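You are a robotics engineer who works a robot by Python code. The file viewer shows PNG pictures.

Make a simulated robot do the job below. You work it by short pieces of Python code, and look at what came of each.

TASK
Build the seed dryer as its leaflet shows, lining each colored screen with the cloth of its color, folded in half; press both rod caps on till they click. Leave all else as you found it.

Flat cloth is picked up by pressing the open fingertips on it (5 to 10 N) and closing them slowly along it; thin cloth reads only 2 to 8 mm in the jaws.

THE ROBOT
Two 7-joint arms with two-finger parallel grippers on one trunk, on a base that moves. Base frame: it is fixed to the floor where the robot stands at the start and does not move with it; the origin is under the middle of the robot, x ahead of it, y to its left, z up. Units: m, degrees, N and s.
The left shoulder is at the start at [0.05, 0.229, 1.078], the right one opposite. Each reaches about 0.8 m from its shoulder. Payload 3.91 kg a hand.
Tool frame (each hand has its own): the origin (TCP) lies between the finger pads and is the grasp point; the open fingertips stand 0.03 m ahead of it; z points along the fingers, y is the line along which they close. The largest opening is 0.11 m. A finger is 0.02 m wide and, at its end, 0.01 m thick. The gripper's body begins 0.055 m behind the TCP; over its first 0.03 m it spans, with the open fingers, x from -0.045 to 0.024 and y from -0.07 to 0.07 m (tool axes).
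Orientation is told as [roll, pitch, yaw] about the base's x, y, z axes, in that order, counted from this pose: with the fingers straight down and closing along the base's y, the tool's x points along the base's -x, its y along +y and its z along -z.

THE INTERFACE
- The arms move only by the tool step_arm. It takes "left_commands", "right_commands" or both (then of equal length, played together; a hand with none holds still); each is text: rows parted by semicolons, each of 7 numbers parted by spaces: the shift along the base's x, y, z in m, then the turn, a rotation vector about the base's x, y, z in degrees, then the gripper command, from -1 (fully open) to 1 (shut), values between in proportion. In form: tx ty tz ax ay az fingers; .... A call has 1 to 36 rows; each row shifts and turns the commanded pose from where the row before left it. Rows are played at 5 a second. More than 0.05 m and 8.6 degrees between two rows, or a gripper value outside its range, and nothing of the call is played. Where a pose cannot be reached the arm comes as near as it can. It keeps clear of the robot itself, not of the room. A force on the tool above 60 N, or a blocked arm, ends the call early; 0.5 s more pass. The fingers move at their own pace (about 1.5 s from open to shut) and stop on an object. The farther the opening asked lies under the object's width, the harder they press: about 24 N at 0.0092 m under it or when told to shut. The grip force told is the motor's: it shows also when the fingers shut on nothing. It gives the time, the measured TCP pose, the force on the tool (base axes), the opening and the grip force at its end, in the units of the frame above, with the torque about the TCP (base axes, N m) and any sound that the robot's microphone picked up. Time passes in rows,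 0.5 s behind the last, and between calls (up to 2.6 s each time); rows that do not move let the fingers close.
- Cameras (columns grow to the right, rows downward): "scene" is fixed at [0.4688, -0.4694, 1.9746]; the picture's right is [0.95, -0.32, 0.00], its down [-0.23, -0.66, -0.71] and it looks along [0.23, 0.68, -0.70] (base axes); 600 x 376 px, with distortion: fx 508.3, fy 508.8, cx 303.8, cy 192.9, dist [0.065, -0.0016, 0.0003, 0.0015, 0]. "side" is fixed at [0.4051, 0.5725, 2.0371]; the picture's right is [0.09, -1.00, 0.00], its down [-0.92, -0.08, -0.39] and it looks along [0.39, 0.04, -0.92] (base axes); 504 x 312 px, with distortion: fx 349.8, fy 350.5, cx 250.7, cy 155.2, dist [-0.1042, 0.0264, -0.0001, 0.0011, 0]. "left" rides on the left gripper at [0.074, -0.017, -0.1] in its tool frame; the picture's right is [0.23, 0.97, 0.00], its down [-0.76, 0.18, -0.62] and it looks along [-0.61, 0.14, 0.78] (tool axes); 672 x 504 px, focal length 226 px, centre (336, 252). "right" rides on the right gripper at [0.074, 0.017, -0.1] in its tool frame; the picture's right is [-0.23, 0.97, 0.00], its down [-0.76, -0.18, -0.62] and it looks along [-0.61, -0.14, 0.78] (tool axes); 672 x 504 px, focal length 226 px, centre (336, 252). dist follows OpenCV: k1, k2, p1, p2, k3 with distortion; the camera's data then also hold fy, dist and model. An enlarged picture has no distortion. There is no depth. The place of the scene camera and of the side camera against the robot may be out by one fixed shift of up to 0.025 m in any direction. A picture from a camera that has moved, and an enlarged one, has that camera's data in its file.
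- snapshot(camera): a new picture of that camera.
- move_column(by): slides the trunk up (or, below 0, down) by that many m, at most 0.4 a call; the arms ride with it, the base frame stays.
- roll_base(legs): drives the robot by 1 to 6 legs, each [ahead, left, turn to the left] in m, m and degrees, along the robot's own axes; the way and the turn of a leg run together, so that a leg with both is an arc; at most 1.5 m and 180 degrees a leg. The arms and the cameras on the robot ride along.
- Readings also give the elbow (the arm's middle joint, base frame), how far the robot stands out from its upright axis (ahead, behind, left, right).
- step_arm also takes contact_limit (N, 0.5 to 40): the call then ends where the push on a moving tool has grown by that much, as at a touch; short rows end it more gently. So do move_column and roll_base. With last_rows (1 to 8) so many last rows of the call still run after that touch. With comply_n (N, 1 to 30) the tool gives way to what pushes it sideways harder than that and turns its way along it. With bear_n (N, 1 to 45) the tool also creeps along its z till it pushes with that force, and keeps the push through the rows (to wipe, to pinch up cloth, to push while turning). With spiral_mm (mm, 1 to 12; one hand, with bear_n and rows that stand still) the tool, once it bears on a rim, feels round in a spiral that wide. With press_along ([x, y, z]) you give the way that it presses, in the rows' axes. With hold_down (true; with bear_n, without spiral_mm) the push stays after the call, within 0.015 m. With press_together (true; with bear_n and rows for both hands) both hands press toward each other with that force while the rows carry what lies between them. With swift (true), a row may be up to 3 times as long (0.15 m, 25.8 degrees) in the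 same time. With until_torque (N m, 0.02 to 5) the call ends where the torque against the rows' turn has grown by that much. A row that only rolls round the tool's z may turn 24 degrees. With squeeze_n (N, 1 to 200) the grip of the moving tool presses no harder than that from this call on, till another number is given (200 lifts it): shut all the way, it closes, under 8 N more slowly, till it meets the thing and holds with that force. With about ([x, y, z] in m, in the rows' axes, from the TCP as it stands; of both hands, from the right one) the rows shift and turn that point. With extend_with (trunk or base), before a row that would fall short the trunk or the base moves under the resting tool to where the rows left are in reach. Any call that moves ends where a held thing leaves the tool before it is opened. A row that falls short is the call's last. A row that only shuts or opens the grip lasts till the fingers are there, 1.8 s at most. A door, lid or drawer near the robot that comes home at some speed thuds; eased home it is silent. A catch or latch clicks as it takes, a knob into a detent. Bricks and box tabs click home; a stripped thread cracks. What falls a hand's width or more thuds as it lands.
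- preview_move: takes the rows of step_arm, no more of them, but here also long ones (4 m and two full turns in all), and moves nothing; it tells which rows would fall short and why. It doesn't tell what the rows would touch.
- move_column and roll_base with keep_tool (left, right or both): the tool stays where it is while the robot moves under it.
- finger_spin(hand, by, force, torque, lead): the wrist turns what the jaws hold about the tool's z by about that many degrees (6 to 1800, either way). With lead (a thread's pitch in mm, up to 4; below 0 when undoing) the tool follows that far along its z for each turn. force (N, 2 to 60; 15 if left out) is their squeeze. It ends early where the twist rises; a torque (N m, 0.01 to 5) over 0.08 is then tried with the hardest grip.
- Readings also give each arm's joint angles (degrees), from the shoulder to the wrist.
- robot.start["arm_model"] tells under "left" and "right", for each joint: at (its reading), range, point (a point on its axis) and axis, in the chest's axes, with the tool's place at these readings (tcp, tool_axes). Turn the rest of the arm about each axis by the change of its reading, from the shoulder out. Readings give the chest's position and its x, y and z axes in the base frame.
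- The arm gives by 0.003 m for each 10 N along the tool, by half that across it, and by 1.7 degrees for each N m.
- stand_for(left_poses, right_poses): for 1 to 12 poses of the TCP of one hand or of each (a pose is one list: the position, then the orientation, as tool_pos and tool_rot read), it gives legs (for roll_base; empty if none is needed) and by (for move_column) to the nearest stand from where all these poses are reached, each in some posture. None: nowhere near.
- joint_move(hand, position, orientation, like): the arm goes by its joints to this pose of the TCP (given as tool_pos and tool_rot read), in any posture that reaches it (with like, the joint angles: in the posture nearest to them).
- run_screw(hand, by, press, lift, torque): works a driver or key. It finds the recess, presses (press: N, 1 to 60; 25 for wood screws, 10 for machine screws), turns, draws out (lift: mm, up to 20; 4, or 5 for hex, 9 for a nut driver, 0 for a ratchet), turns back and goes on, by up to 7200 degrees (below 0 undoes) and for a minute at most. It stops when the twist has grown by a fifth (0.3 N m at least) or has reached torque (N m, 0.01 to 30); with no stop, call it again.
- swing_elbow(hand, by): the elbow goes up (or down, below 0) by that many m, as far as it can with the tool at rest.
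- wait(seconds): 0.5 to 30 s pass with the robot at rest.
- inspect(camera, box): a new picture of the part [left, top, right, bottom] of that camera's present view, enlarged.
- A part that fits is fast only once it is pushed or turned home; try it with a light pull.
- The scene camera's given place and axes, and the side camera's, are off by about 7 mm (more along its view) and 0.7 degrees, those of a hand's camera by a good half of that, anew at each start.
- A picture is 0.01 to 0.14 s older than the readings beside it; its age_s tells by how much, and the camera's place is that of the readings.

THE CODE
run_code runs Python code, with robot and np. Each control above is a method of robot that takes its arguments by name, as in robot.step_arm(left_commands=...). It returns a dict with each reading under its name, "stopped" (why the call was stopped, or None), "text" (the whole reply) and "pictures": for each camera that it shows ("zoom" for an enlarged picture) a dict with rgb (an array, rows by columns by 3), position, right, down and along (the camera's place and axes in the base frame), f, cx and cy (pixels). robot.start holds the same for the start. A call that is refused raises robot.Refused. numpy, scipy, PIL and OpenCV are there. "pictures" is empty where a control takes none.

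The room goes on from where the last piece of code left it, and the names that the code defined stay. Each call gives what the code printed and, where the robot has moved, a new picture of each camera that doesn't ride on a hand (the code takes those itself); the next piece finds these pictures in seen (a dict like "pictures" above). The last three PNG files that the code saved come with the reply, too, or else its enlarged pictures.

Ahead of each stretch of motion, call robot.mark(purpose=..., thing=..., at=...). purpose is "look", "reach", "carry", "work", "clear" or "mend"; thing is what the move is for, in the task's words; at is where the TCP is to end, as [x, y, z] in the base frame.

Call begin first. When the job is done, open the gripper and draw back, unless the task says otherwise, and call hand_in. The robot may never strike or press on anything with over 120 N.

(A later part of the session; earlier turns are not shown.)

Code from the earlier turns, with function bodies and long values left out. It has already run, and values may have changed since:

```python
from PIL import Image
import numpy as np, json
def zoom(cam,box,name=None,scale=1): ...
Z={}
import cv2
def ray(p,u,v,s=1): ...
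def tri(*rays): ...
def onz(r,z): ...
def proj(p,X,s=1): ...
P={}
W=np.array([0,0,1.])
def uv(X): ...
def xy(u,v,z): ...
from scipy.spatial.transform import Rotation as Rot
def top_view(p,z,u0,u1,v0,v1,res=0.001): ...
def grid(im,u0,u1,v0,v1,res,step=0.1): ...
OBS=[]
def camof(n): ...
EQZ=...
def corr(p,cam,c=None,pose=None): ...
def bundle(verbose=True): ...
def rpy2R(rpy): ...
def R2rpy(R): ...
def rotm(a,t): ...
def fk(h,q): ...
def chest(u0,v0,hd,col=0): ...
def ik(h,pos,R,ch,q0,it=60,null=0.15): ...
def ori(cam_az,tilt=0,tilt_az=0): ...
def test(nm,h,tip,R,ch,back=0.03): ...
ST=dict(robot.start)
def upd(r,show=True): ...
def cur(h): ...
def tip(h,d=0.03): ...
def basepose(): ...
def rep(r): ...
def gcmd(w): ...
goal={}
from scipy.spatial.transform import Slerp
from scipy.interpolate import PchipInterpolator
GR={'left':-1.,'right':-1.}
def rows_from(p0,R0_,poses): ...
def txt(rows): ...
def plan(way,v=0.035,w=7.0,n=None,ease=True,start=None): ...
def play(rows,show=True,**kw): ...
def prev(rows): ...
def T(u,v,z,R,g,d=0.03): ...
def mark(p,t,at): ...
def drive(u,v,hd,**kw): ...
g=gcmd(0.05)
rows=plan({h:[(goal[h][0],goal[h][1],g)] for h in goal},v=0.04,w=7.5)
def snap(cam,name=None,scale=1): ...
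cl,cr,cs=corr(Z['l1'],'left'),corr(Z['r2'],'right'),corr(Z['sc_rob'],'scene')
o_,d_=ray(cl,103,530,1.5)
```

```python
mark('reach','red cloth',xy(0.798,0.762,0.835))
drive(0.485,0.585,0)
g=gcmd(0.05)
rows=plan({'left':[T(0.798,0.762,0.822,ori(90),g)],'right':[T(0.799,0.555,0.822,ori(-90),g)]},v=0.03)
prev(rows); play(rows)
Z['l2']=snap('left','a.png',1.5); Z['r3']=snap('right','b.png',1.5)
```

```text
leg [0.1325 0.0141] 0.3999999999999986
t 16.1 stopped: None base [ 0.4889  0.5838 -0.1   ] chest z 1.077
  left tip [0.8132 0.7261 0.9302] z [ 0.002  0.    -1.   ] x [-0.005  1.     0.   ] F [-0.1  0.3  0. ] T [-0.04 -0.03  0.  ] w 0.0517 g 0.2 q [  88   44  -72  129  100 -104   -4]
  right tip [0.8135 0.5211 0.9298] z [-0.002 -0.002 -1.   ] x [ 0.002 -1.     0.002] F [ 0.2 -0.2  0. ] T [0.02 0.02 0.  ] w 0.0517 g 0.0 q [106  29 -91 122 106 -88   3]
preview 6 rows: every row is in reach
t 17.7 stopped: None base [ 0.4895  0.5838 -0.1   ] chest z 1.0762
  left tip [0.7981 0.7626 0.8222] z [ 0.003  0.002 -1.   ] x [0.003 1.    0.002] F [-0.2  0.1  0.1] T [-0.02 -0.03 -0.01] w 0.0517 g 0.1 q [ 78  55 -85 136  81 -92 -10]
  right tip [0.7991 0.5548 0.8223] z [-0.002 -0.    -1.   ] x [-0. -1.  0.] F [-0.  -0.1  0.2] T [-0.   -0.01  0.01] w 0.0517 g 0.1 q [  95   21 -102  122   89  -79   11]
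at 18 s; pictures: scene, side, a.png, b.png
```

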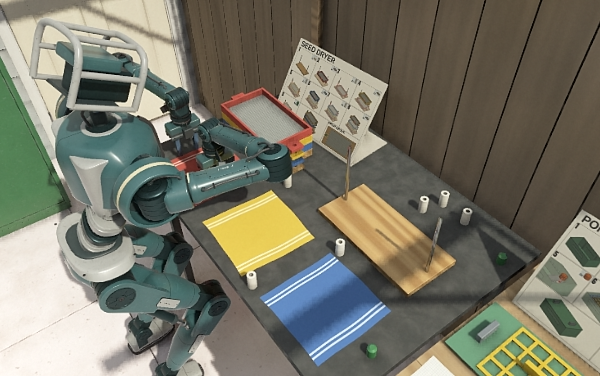

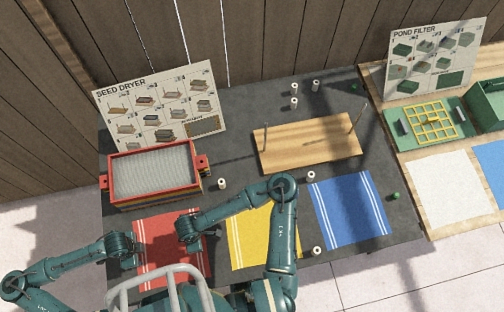

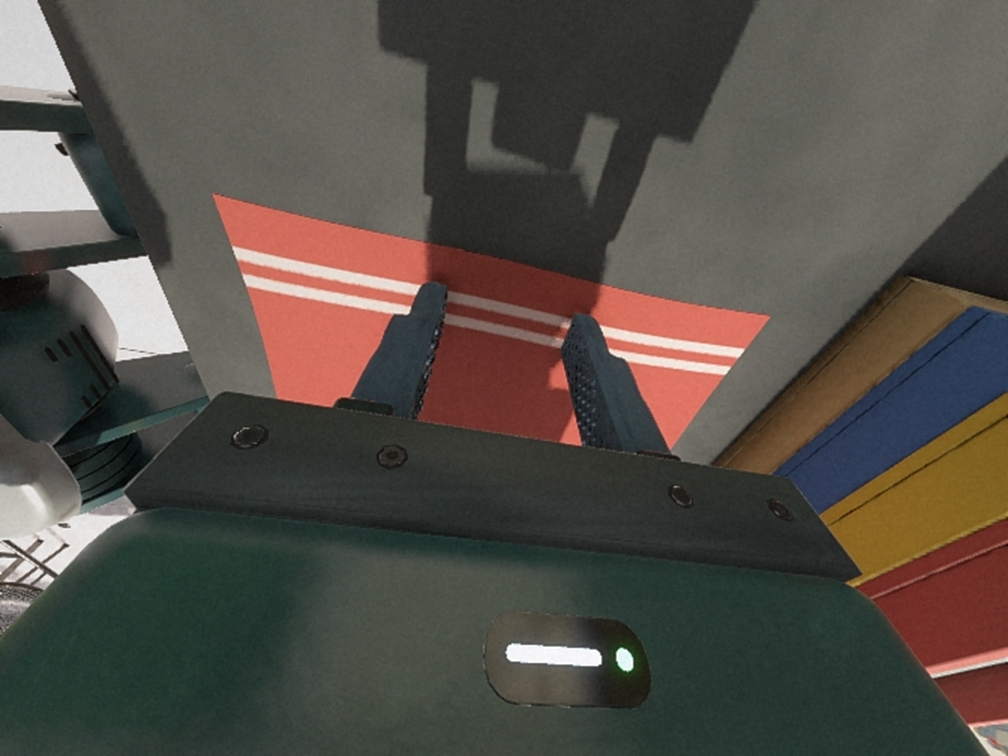

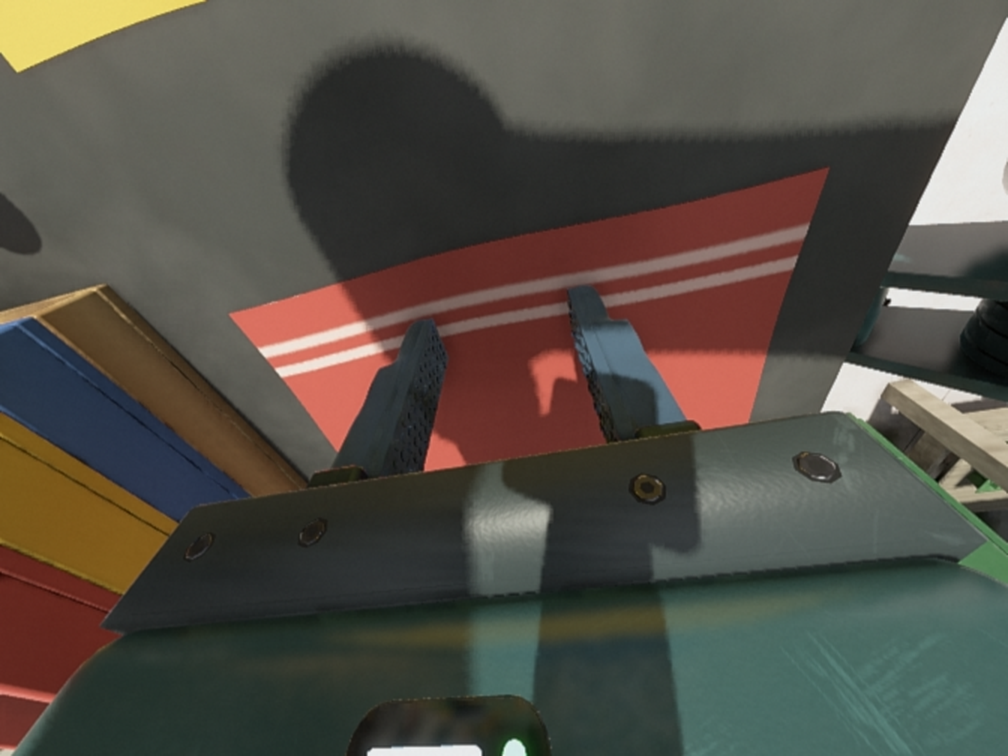

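```python
for k,u,w in [('r_FL',214,194),('r_BL',769,317)]: OBS.append((k,'l2','left',u,w,1.5,'lP2'))
for k,u,w in [('y_BL',18,72),('r_FR',829,168),('r_BR',230,314),('stack_bot_FR',104,285)]: OBS.append((k,'r3','right',u,w,1.5,'rP2'))
Q=bundle()
for n,c,pts in [('l2','left',[(214,194),(769,317),(500,257),(912,277)]),('r3','right',[(829,168),(230,314),(500,240),(104,285)])]:
    for cc in (Z[n],corr(Z[n],c)): print(n,[uv(onz(ray(cc,u,w,1.5),0.806))[:2] for u,w in pts])
def draw_fingers(z,h,name,s=1.5,cal=True):
    p,R=cur(h); im=np.array(Image.fromarray(z['rgb']).resize((int(z['rgb'].shape[1]*s),int(z['rgb'].shape[0]*s)),Image.LANCZOS)); w=ST[h+'_width']/2
    for cc,col in ((z,(255,255,0)),(corr(z,h),(0,255,0))):
        for sg in (1,-1):
            pts=[proj(cc,p+R@np.array([x,sg*w,zz]),s) for x,zz in [(0.01,-0.03),(0.01,0.03),(-0.01,0.03),(-0.01,-0.03)]]
            cv2.polylines(im,[np.int32(np.round(pts))],False,col,1,cv2.LINE_AA)
    Image.fromarray(im).save(name)
Z['lf']=zoom('left',[260,170,420,290]); draw_fingers(Z['lf'],'left','a.png')
Z['rf']=zoom('right',[255,170,415,290]); draw_fingers(Z['rf'],'right','b.png')
```

```text
scene [-0.4183 -0.233   0.2926] [-0.001   0.0045  0.0103]
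side [ 0.3063 -0.1831 -0.1635] [-0.0055 -0.002   0.0133]
left [ 0.0155 -0.3803  0.3241] [-0.0012  0.0029  0.0004]
right [ 0.2447 -0.1009  0.1801] [0.0003 0.0036 0.0094]
lP0 [ 0.0647 -0.0614 -0.0328] [0.0004 0.0004 0.0004]
lP1 [ 0.0566  0.0868 -0.2837] [ 0.0003 -0.0005 -0.0001]
lP2 [-0.0339  0.0437 -0.0145] [-0.0007 -0.0006  0.0004]
rP0 [ 0.0369  0.1425 -0.016 ] [ 0.0014 -0.0006  0.0002]
rP1 [-0.0084  0.0583 -0.055 ] [-0.      0.0008 -0.0004]
rP2 [-0.0083 -0.0447 -0.0664] [-0.0005  0.0006 -0.0007]
res red_top_FL sc_stack [ 1.9 -1. ]
res red_top_FL sd_stack [0.1 2.6]
res red_top_FR sd_stack [ 0.2 -1.9]
res rodL_bot sd_base [-0.7 -1. ]
res cap1 sd_base [-0.1  1.3]
res r_BL sc_cl [-1.   0.6]
l2 [array([0.6775, 0.7859]), array([0.9234, 0.7878]), array([0.7902, 0.7869]), array([0.972 , 0.8194])]
l2 [array([0.675 , 0.7835]), array([0.9233, 0.7834]), array([0.7889, 0.7836]), array([0.9725, 0.8149])]
r3 [array([0.6687, 0.5257]), array([0.9279, 0.5269]), array([0.7938, 0.523 ]), array([0.9728, 0.5014])]
r3 [array([0.6744, 0.5325]), array([0.924 , 0.5326]), array([0.795 , 0.5294]), array([0.9672, 0.508 ])]
at 18 s; pictures: a.png, b.png
```

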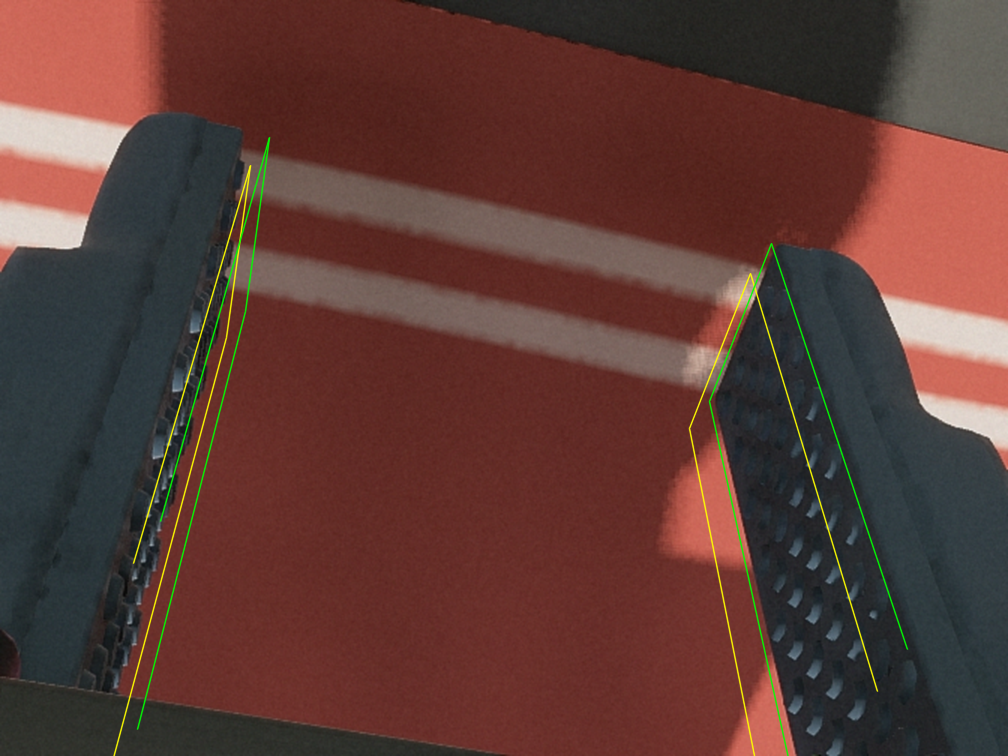

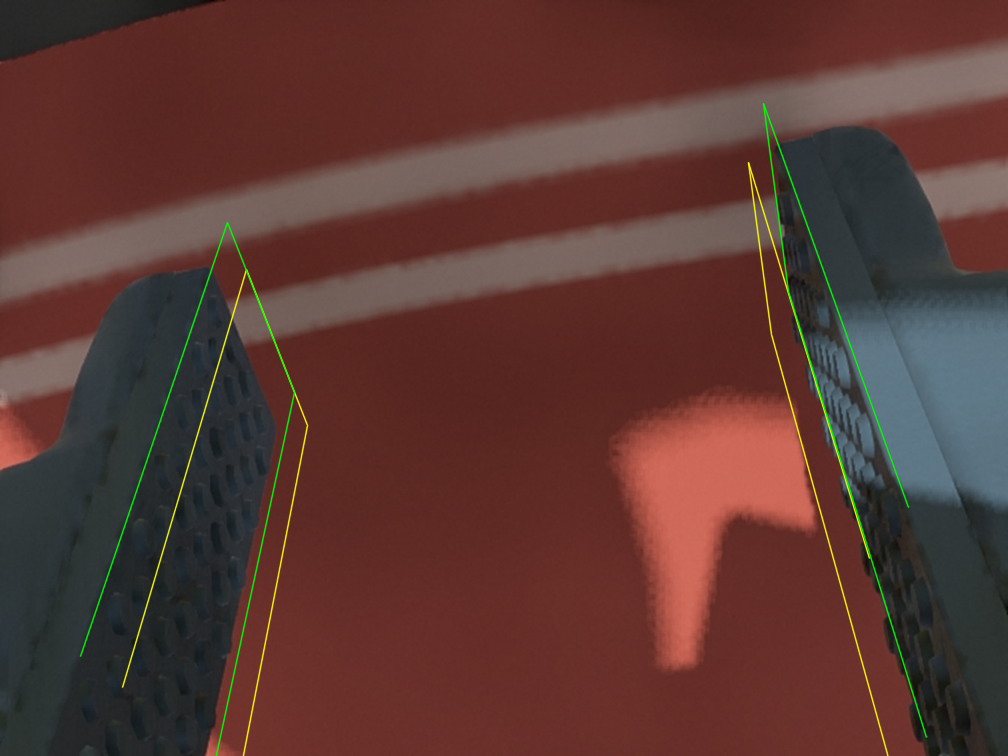

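```python
mark('reach','red cloth',xy(0.799,0.763,0.835))
rows=plan({'left':[T(0.799,0.763,0.813,ori(90),g)],'right':[T(0.799,0.552,0.813,ori(-90),g)]},n=2)
rows={h:np.vstack([rows[h],np.tile(np.r_[np.zeros(6),g],(4,1))]) for h in rows}
r=play(rows,bear_n=7)
```

```text
t 19.5 stopped: None base [ 0.4895  0.5838 -0.1   ] chest z 1.0761
  left tip [0.7999 0.7625 0.8019] z [ 0.003  0.002 -1.   ] x [-0.007  1.     0.002] F [-0.   0.9  8.5] T [-0.02 -0.16  0.01] w 0.0494 g 1.3 q [ 75  55 -87 135  78 -90 -10]
  right tip [0.7987 0.5518 0.8019] z [-0.002 -0.    -1.   ] x [-0. -1.  0.] F [-0.2 -0.6  8.7] T [-0.07  0.08  0.01] w 0.0494 g 0.1 q [  93   21 -104  122   86  -78   11]
at 20 s; pictures: scene, side
```

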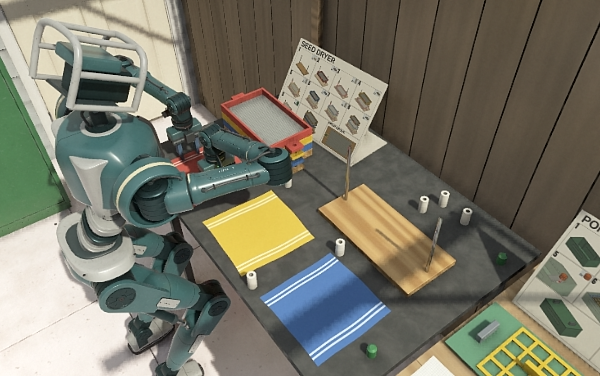

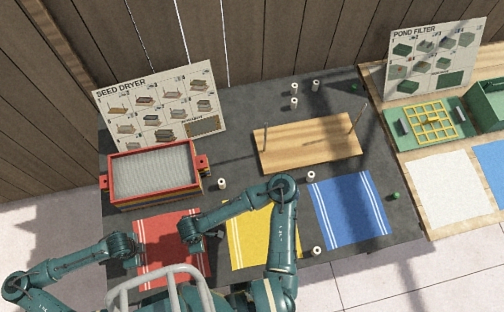

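```python
mark('work','red cloth',cur('left')[0])
ws=[0.044,0.038,0.032,0.026,0.020,0.014,0.007,0,0]
rr=np.array([np.r_[np.zeros(6),gcmd(w)] for w in ws])
r=play({'left':rr,'right':rr},bear_n=7)
Z['l3']=snap('left','a.png',1.5); Z['r4']=snap('right','b.png',1.5)
```

```text
t 23.7 stopped: None base [ 0.4895  0.5838 -0.1   ] chest z 1.076
  left tip [0.8008 0.7627 0.8019] z [ 0.003  0.004 -1.   ] x [-0.009  1.     0.003] F [2.  0.9 7.5] T [ 0.02 -0.11 -0.01] w 0.0023 g 23.8 q [ 75  55 -86 135  78 -90 -10]
  right tip [0.7996 0.5522 0.8018] z [ 0.    -0.002 -1.   ] x [ 0.    -1.     0.002] F [ 0.1 -1.1  8. ] T [-0.02 -0.   -0.01] w 0.0023 g 18.8 q [  93   21 -104  122   86  -78   11]
at 24 s; pictures: scene, side, a.png, b.png
```

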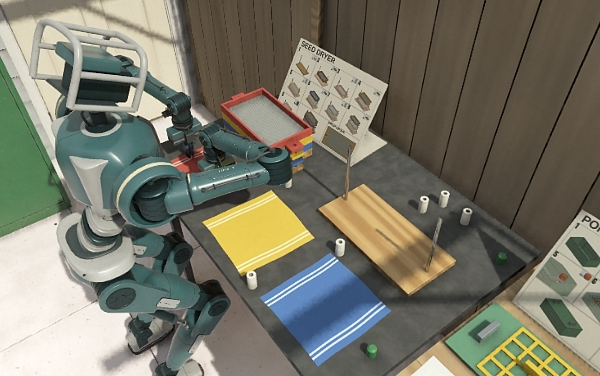

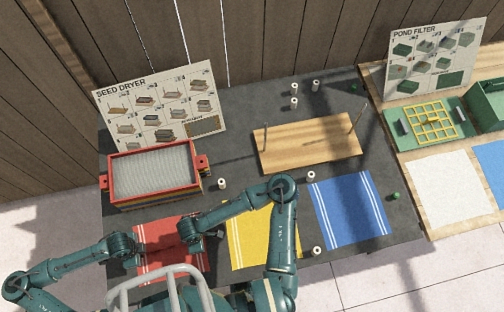

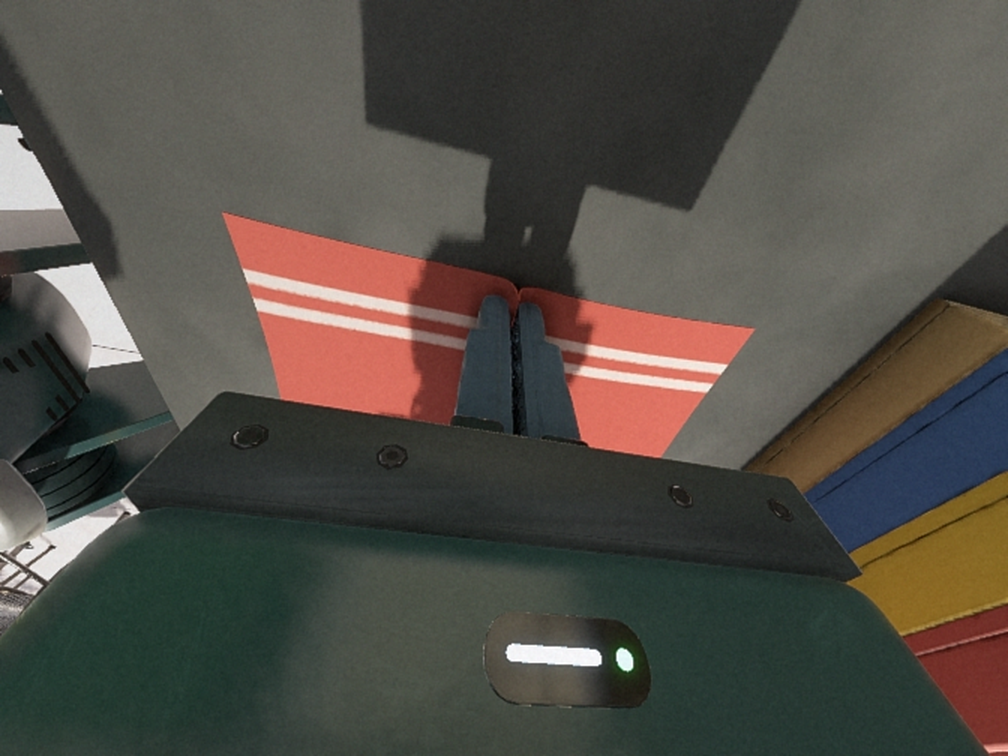

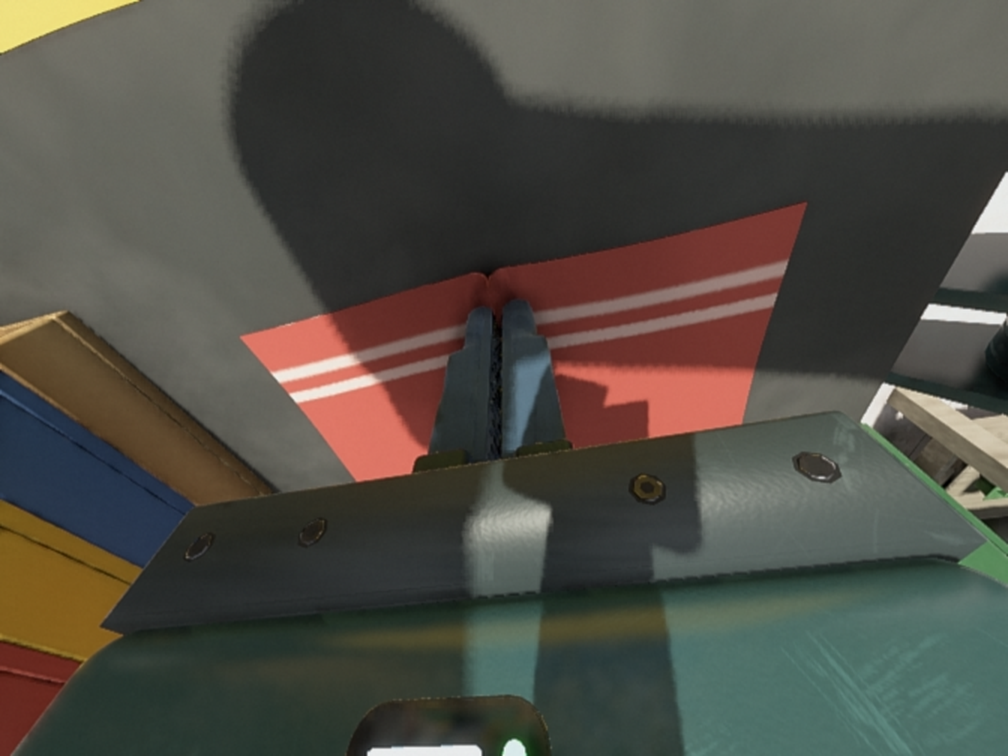

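```python
zoom('left',[290,165,400,245],'a.png',1.5); zoom('right',[275,160,385,240],'b.png',1.5); zoom('side',[120,195,230,300],'c.png',2)
for n,c,pts in [('l3','left',[(222,212),(755,329),(520,290)]),('r4','right',[(806,203),(241,338),(487,275)])]:
    print(n,[uv(onz(ray(corr(Z[n],c),u,w,1.5),0.805))[:2] for u,w in pts])
```

```text
l3 [array([0.692 , 0.7831]), array([0.9051, 0.7847]), array([0.8007, 0.7788])]
r4 [array([0.6942, 0.5328]), array([0.9089, 0.5346]), array([0.8017, 0.5321])]
at 24 s; pictures: a.png, b.png, c.png
```

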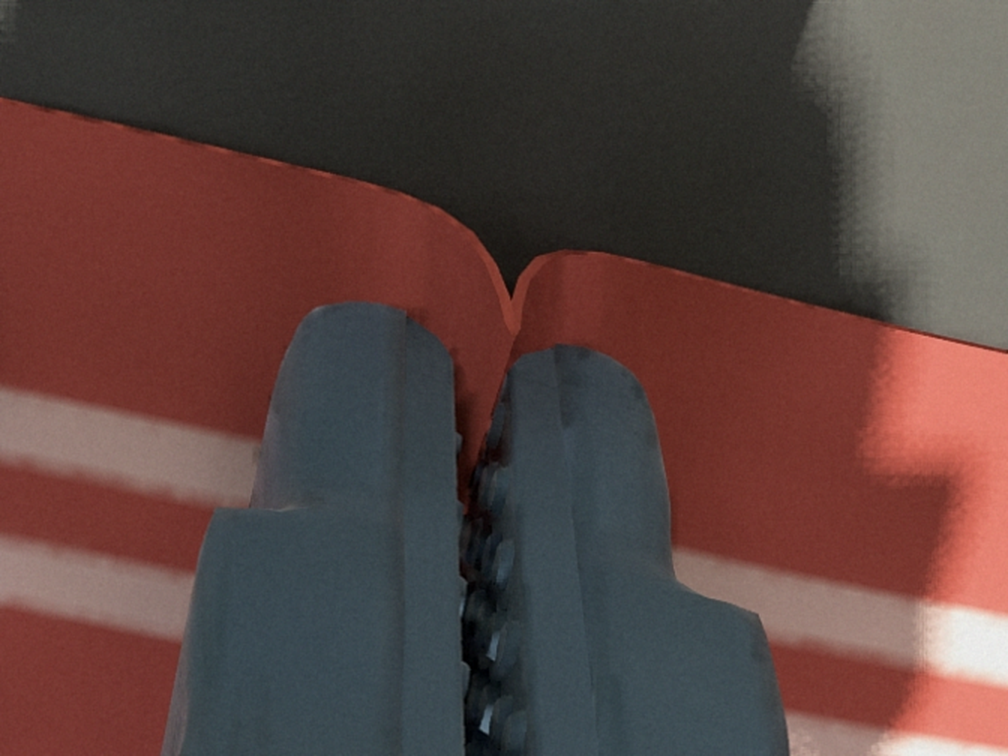

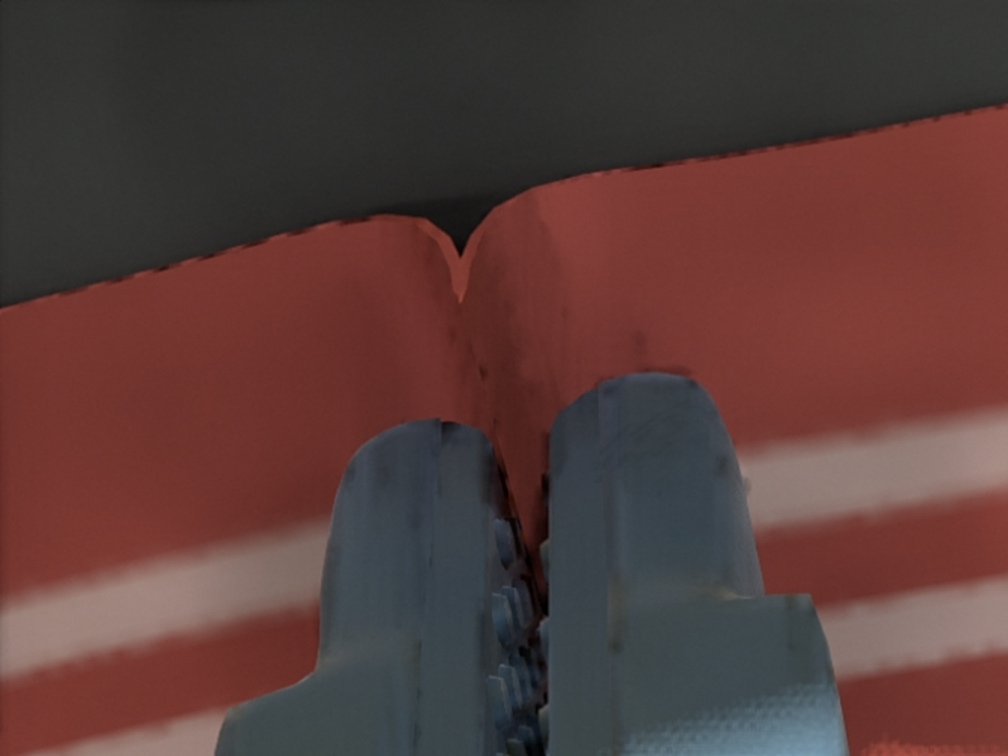

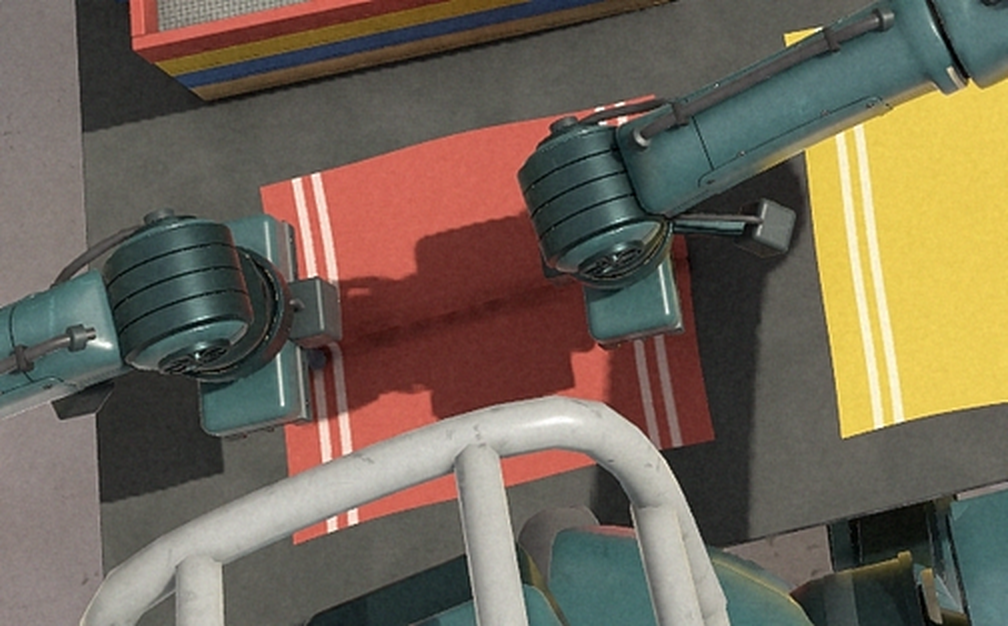

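```python
mark('carry','red cloth',xy(1.0,0.767,0.96))
rows=plan({'left':[T(0.80,0.7627,0.90,ori(90),1),T(0.84,0.765,0.99,ori(90,10),1)],'right':[T(0.80,0.5522,0.90,ori(-90),1),T(0.84,0.5545,0.99,ori(-90,10),1)]},v=0.022)
prev(rows); play(rows)
snap('left','a.png',1.5); snap('right','b.png',1.5); zoom('scene',[130,80,330,230],'c.png',2)
```

```text
preview 11 rows: every row is in reach
t 26.3 stopped: None base [ 0.4895  0.5838 -0.1   ] chest z 1.0768
  left tip [0.8381 0.7654 0.9878] z [ 0.167 -0.005 -0.986] x [ 0.007  1.    -0.003] F [-0.4 -0.1  0.3] T [-0.04 -0.03 -0.01] w 0.0023 g 24.3 q [  99   52  -71  130  102 -104  -12]
  right tip [0.8394 0.5545 0.9881] z [ 0.179  0.004 -0.984] x [ 0.002 -1.    -0.003] F [-0.1  0.3 -0.1] T [ 0.01 -0.    0.  ] w 0.0023 g 19.5 q [112  23 -86 117 104 -92   5]
at 27 s; pictures: scene, side, a.png, b.png, c.png
```

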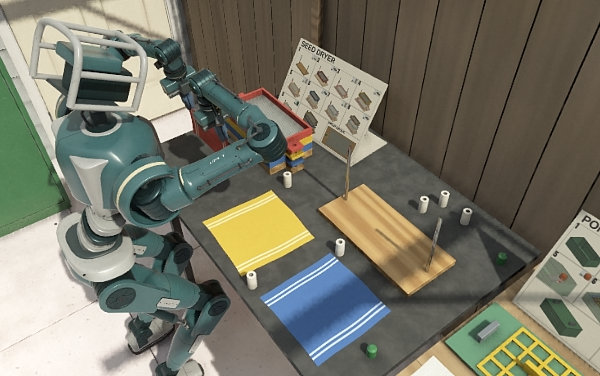

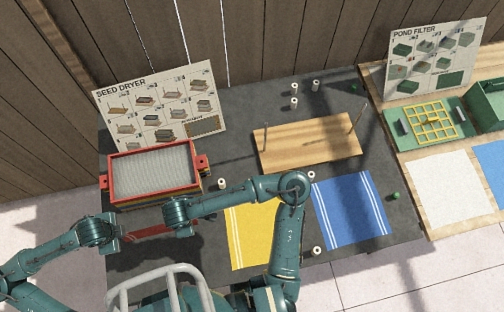

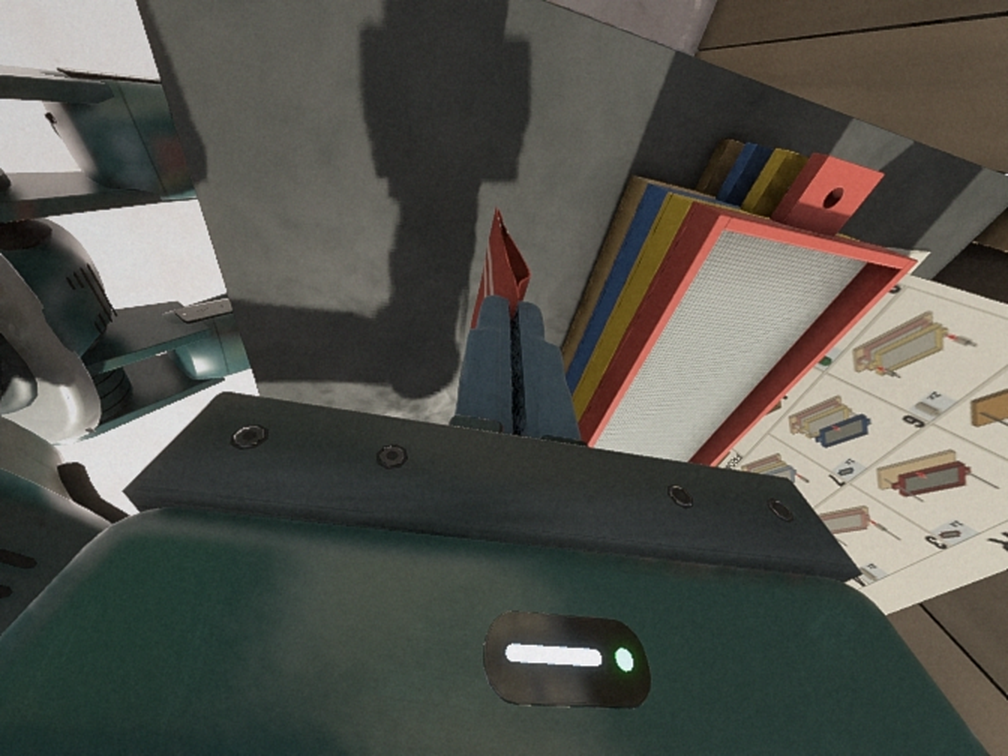

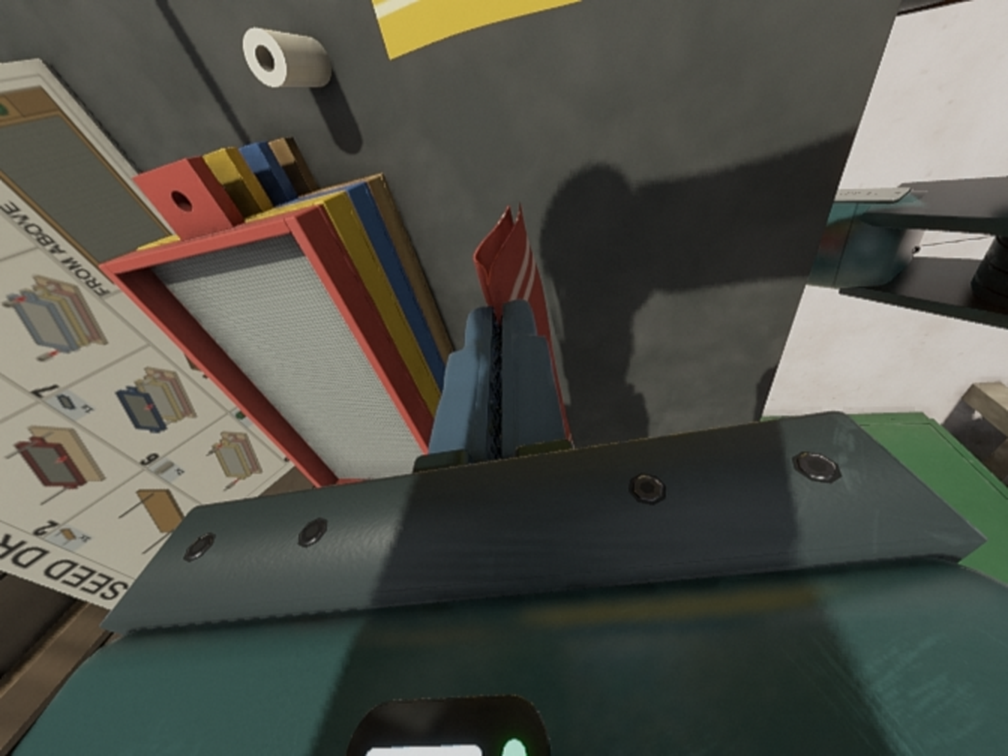

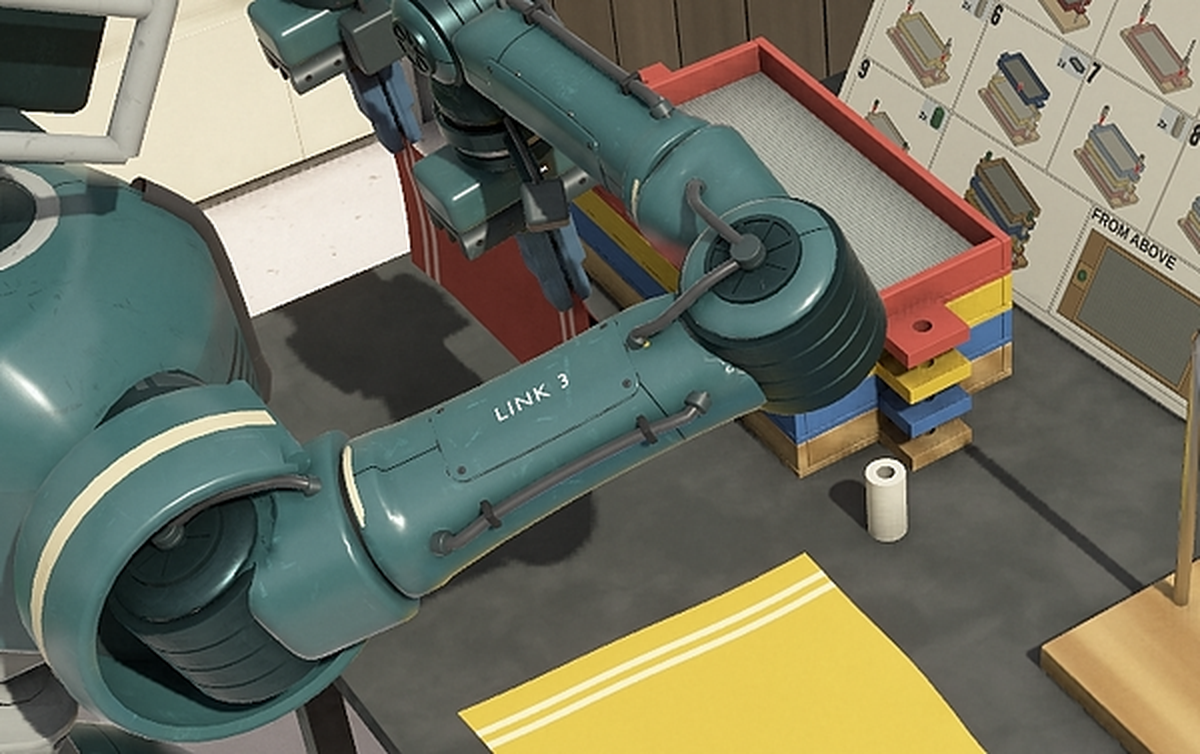

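```python
Z['l4']=zoom('left',[400,80,640,260],'a.png',1.5); Z['r5']=zoom('right',[50,70,290,250],'b.png',1.5)
def both(u,z,tilt,g,vl,vr): return T(u,vl,z,ori(90,tilt),g),T(u,vr,z,ori(-90,tilt),g)
def two(lst,vl,vr):
    a=[both(*x,vl,vr) for x in lst]; return {'left':[x[0] for x in a],'right':[x[1] for x in a]}
rows=plan(two([(0.93,1.05,22,1),(1.06,1.05,35,1),(1.112,1.035,35,1)],0.7657,0.5552),v=0.025)
prev(rows)
```

```text
preview 14 rows: every row is in reach
at 28 s; pictures: scene, side, a.png, b.png
```

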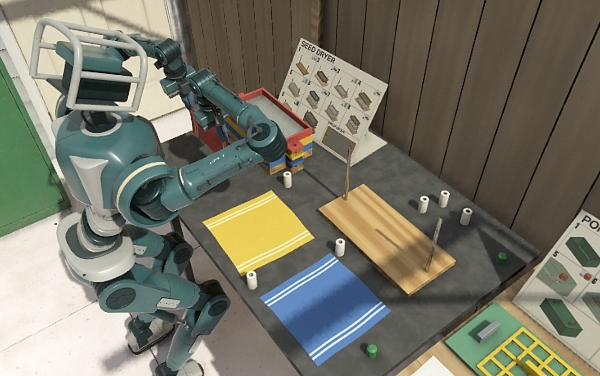

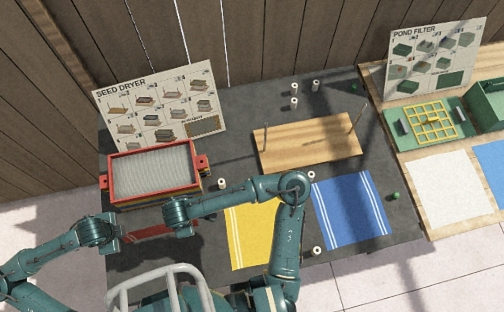

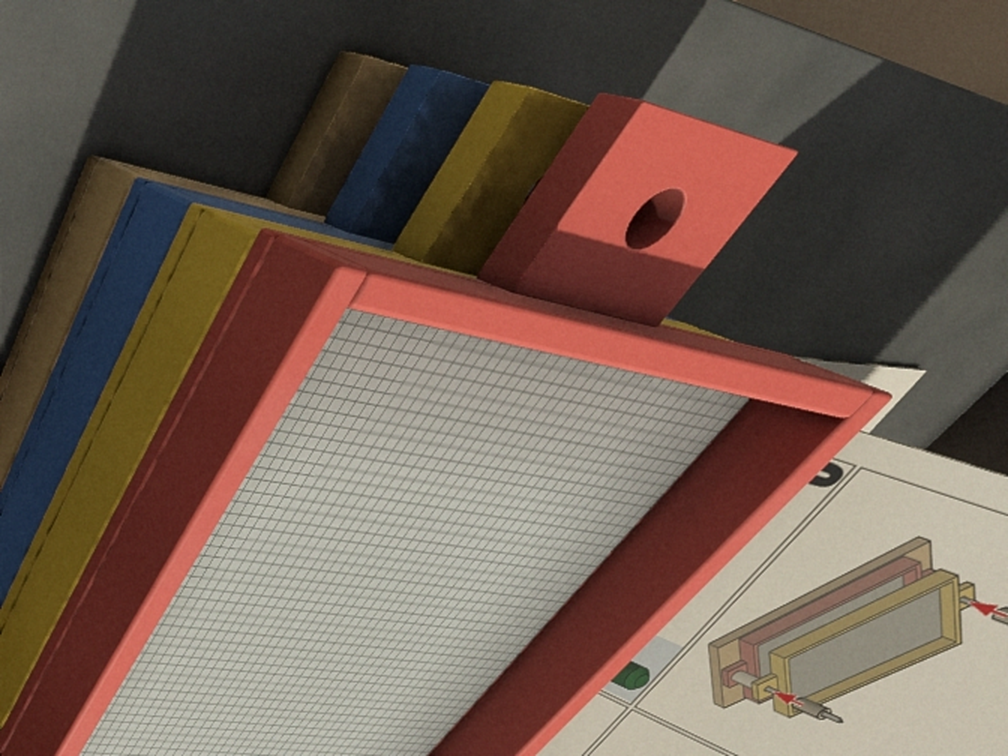

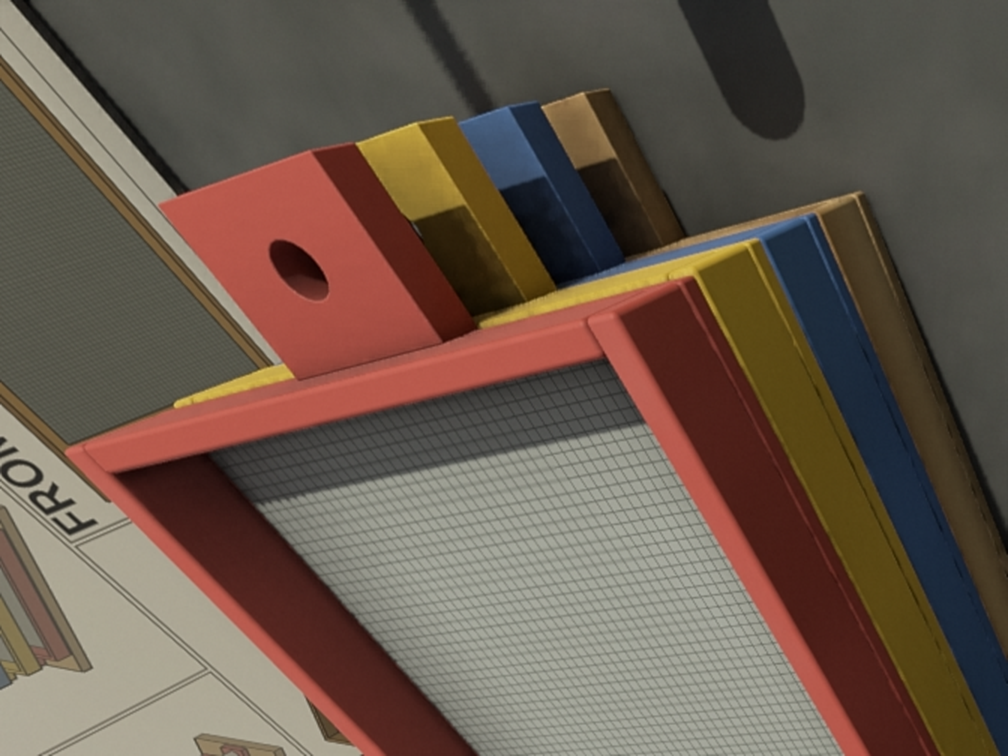

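```python
for k,u,w in [('red_top_FL',335,265),('red_top_BL',892,396),('holeL',657,218)]: OBS.append((k,'l4','left',u,w,1.5,'lP4'))
for k,u,w in [('red_top_FR',617,312),('red_top_BR',66,451),('holeR',299,269),('stack_bot_FR',862,193)]: OBS.append((k,'r5','right',u,w,1.5,'rP4'))
OBS=[o for o in OBS if not(o[0]=='red_top_FL' and o[1]=='sd_stack')]
EQZ.append(['holeL','holeR'])
Q=bundle()
for k in ['red_top_FL','red_top_BL','red_top_BR','red_top_FR','holeL','holeR','stack_bot_FR','tab_FL','rodL_top','rodR_top']: print(k,uv(P[k]))
play(rows)
snap('left','a.png',1.5); snap('right','b.png',1.5); zoom('scene',[190,40,340,170],'c.png',2)
```

```text
scene [-0.4618 -0.2428  0.2543] [-0.001   0.0058  0.0104]
side [ 0.2492 -0.1949 -0.1747] [-0.0047 -0.0022  0.0133]
left [-0.0019 -0.4357  0.2638] [-0.001   0.0026  0.0007]
right [ 0.1782 -0.036   0.1982] [0.0001 0.0033 0.0093]
lP0 [ 0.0792 -0.0416 -0.0145] [0.0002 0.0005 0.0003]
lP1 [ 0.0517  0.0926 -0.2842] [-0.0002 -0.0004  0.    ]
lP2 [-0.0299  0.0662 -0.0362] [-0.0011 -0.0005  0.0002]
lP4 [-0.0528  0.0041  0.006 ] [ 0.0009 -0.0003  0.    ]
rP0 [-0.0121  0.2056 -0.0122] [ 0.0014 -0.0004  0.    ]
rP1 [-0.02    0.0764 -0.0402] [-0.0003  0.0007 -0.0006]
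rP2 [-0.0121 -0.0291 -0.0542] [-0.001   0.0006 -0.001 ]
rP4 [0.088  0.0753 0.0078] [ 0.001  -0.0001  0.0007]
res red_top_FR sc_stack [-1.1  0.5]
res red_top_FR sd_stack [-0.1 -1.3]
red_top_FL [0.9673 0.8142 0.9233]
red_top_BL [1.1463 0.8143 0.9235]
red_top_BR [1.1459 0.5091 0.9235]
red_top_FR [0.9669 0.5089 0.9233]
holeL [1.0567 0.8362 0.9068]
holeR [1.0562 0.4876 0.9066]
stack_bot_FR [0.9672 0.5086 0.8044]
tab_FL [0.6356 0.891  0.8043]
rodL_top [1.085  0.2501 1.0442]
rodR_top [ 1.0836 -0.0983  1.0442]
t 31.1 stopped: None base [ 0.4895  0.5838 -0.1   ] chest z 1.0774
  left tip [1.1123 0.7659 1.0345] z [ 0.575 -0.003 -0.818] x [-0.     1.    -0.003] F [-0.3  0.1  0.2] T [-0.03  0.01 -0.03] w 0.0023 g 23.9 q [100  36 -79  87  70 -84 -40]
  right tip [1.1119 0.555  1.0343] z [ 0.571 -0.006 -0.821] x [-0.005 -1.     0.003] F [-0.3  0.2 -0.4] T [-0.   -0.04 -0.01] w 0.0023 g 19.2 q [110  13 -94  75  77 -79 -27]
at 32 s; pictures: scene, side, a.png, b.png, c.png
```

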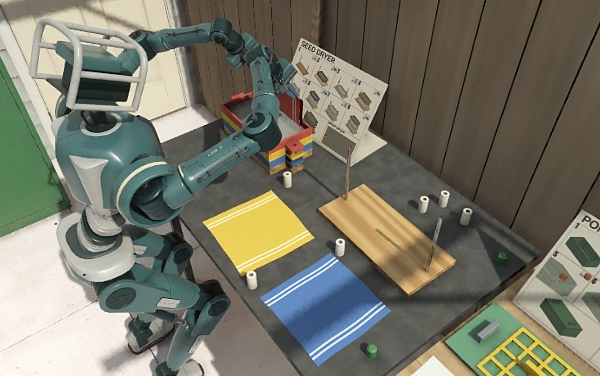

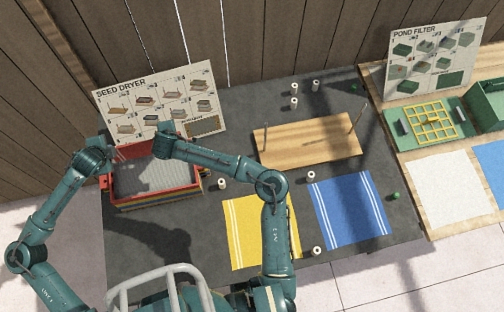

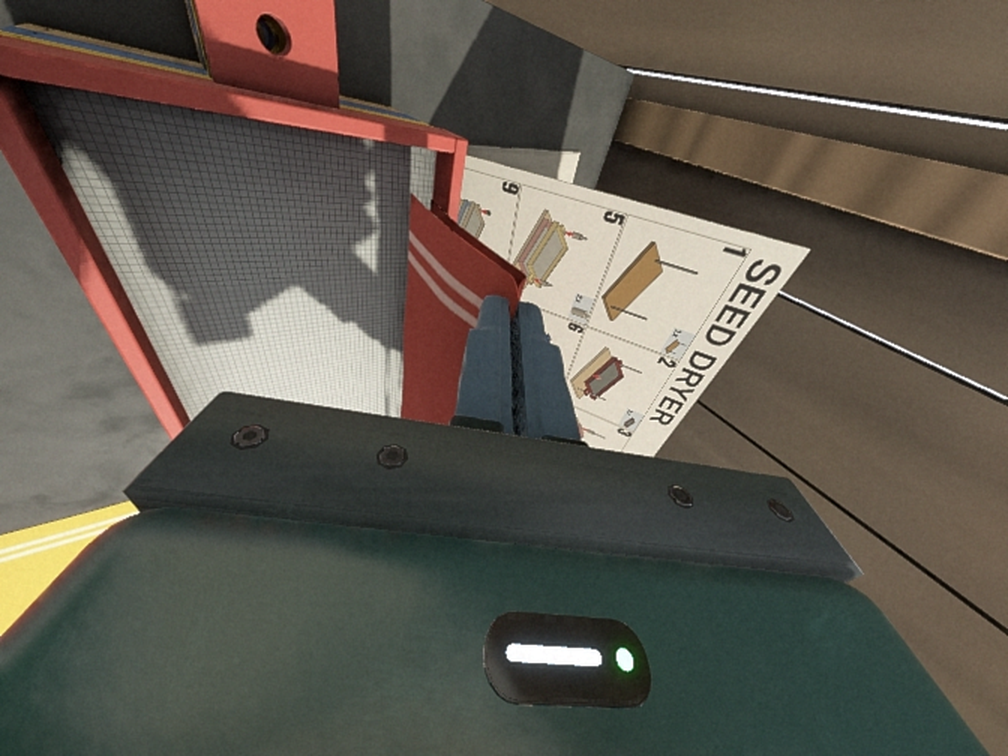

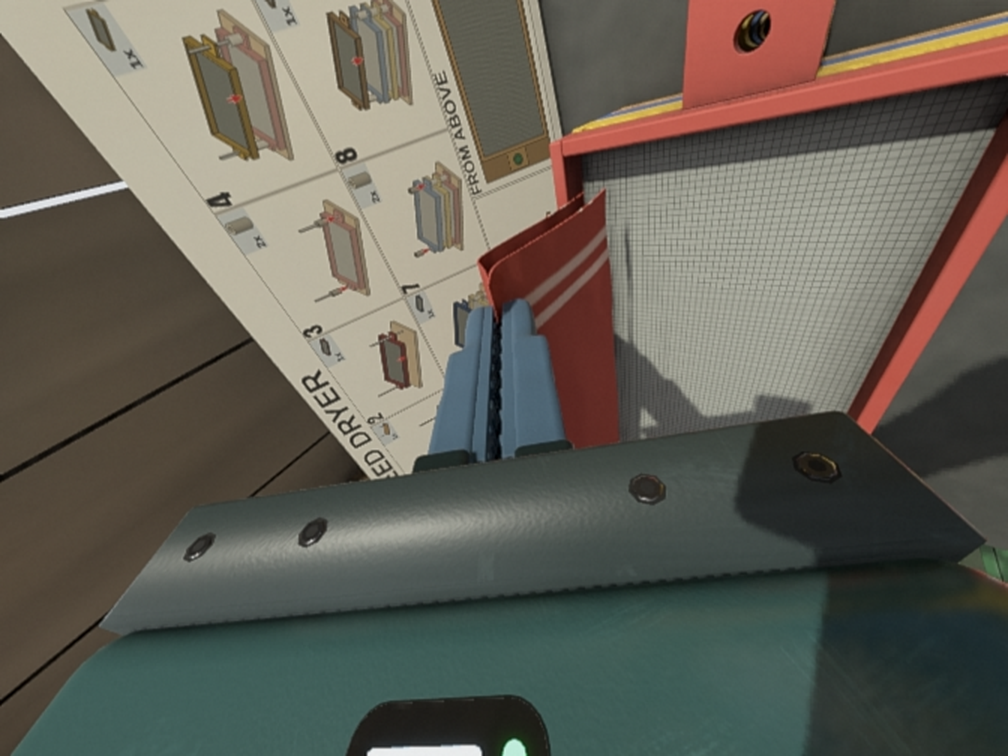

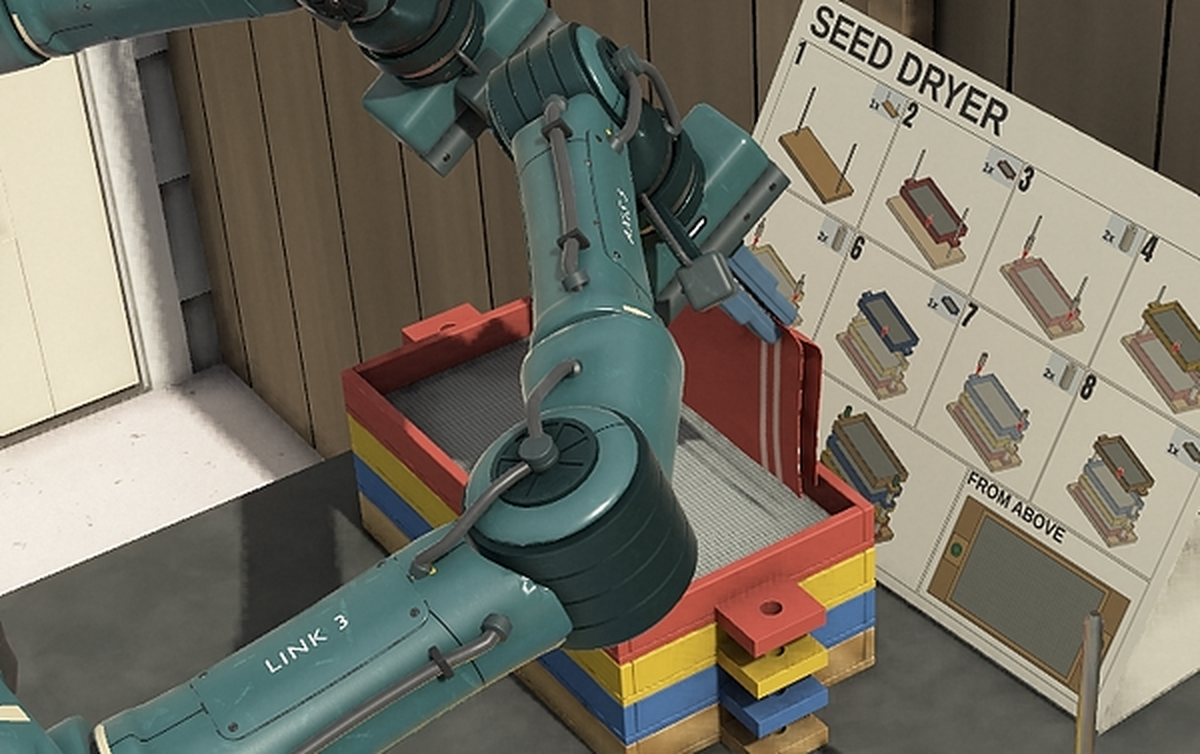

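```python
zr=snap('right'); zs=zoom('scene',[190,40,340,170])
cr,cs=corr(zr,'right'),corr(zs,'scene')
for a,b in [((605,189),(803,497)),((583,195),(818,486)),((482,260),(821,348))]:
    X,e=tri(ray(cr,*a,1.5),ray(cs,*b,2)); print(uv(X),e)
rows=plan(two([(1.104,1.018,35,1),(1.092,0.998,35,1),(1.068,0.975,35,1),(1.04,0.950,35,1)],0.7657,0.5552),v=0.012)
prev(rows); play(rows)
snap('left','a.png',1.5); snap('right','b.png',1.5); zoom('scene',[210,70,330,170],'c.png',2)
```

```text
[1.1121 0.535  0.9289] [0.0018087956042909794, 0.0018087956042908684]
[1.1246 0.5366 0.9301] [0.0015791663789404915, 0.001579166378940276]
[1.1275 0.5357 1.0245] [0.001887107423221385, 0.0018871074232214376]
preview 12 rows: every row is in reach
t 34.7 stopped: None base [ 0.4895  0.5838 -0.1   ] chest z 1.0777
  left tip [1.0397 0.7656 0.9492] z [ 0.569  0.004 -0.822] x [-0.002  1.     0.003] F [ 0.1 -0.1  0.3] T [0.01 0.05 0.  ] w 0.0023 g 24.2 q [ 91  46 -82 110  63 -83 -26]
  right tip [1.0404 0.5548 0.9503] z [ 0.575  0.005 -0.818] x [ 0.003 -1.    -0.003] F [-0.1  0.   0. ] T [ 0.    0.   -0.01] w 0.0023 g 18.9 q [105  20 -98  99  69 -78  -8]
at 35 s; pictures: scene, side, a.png, b.png, c.png
```

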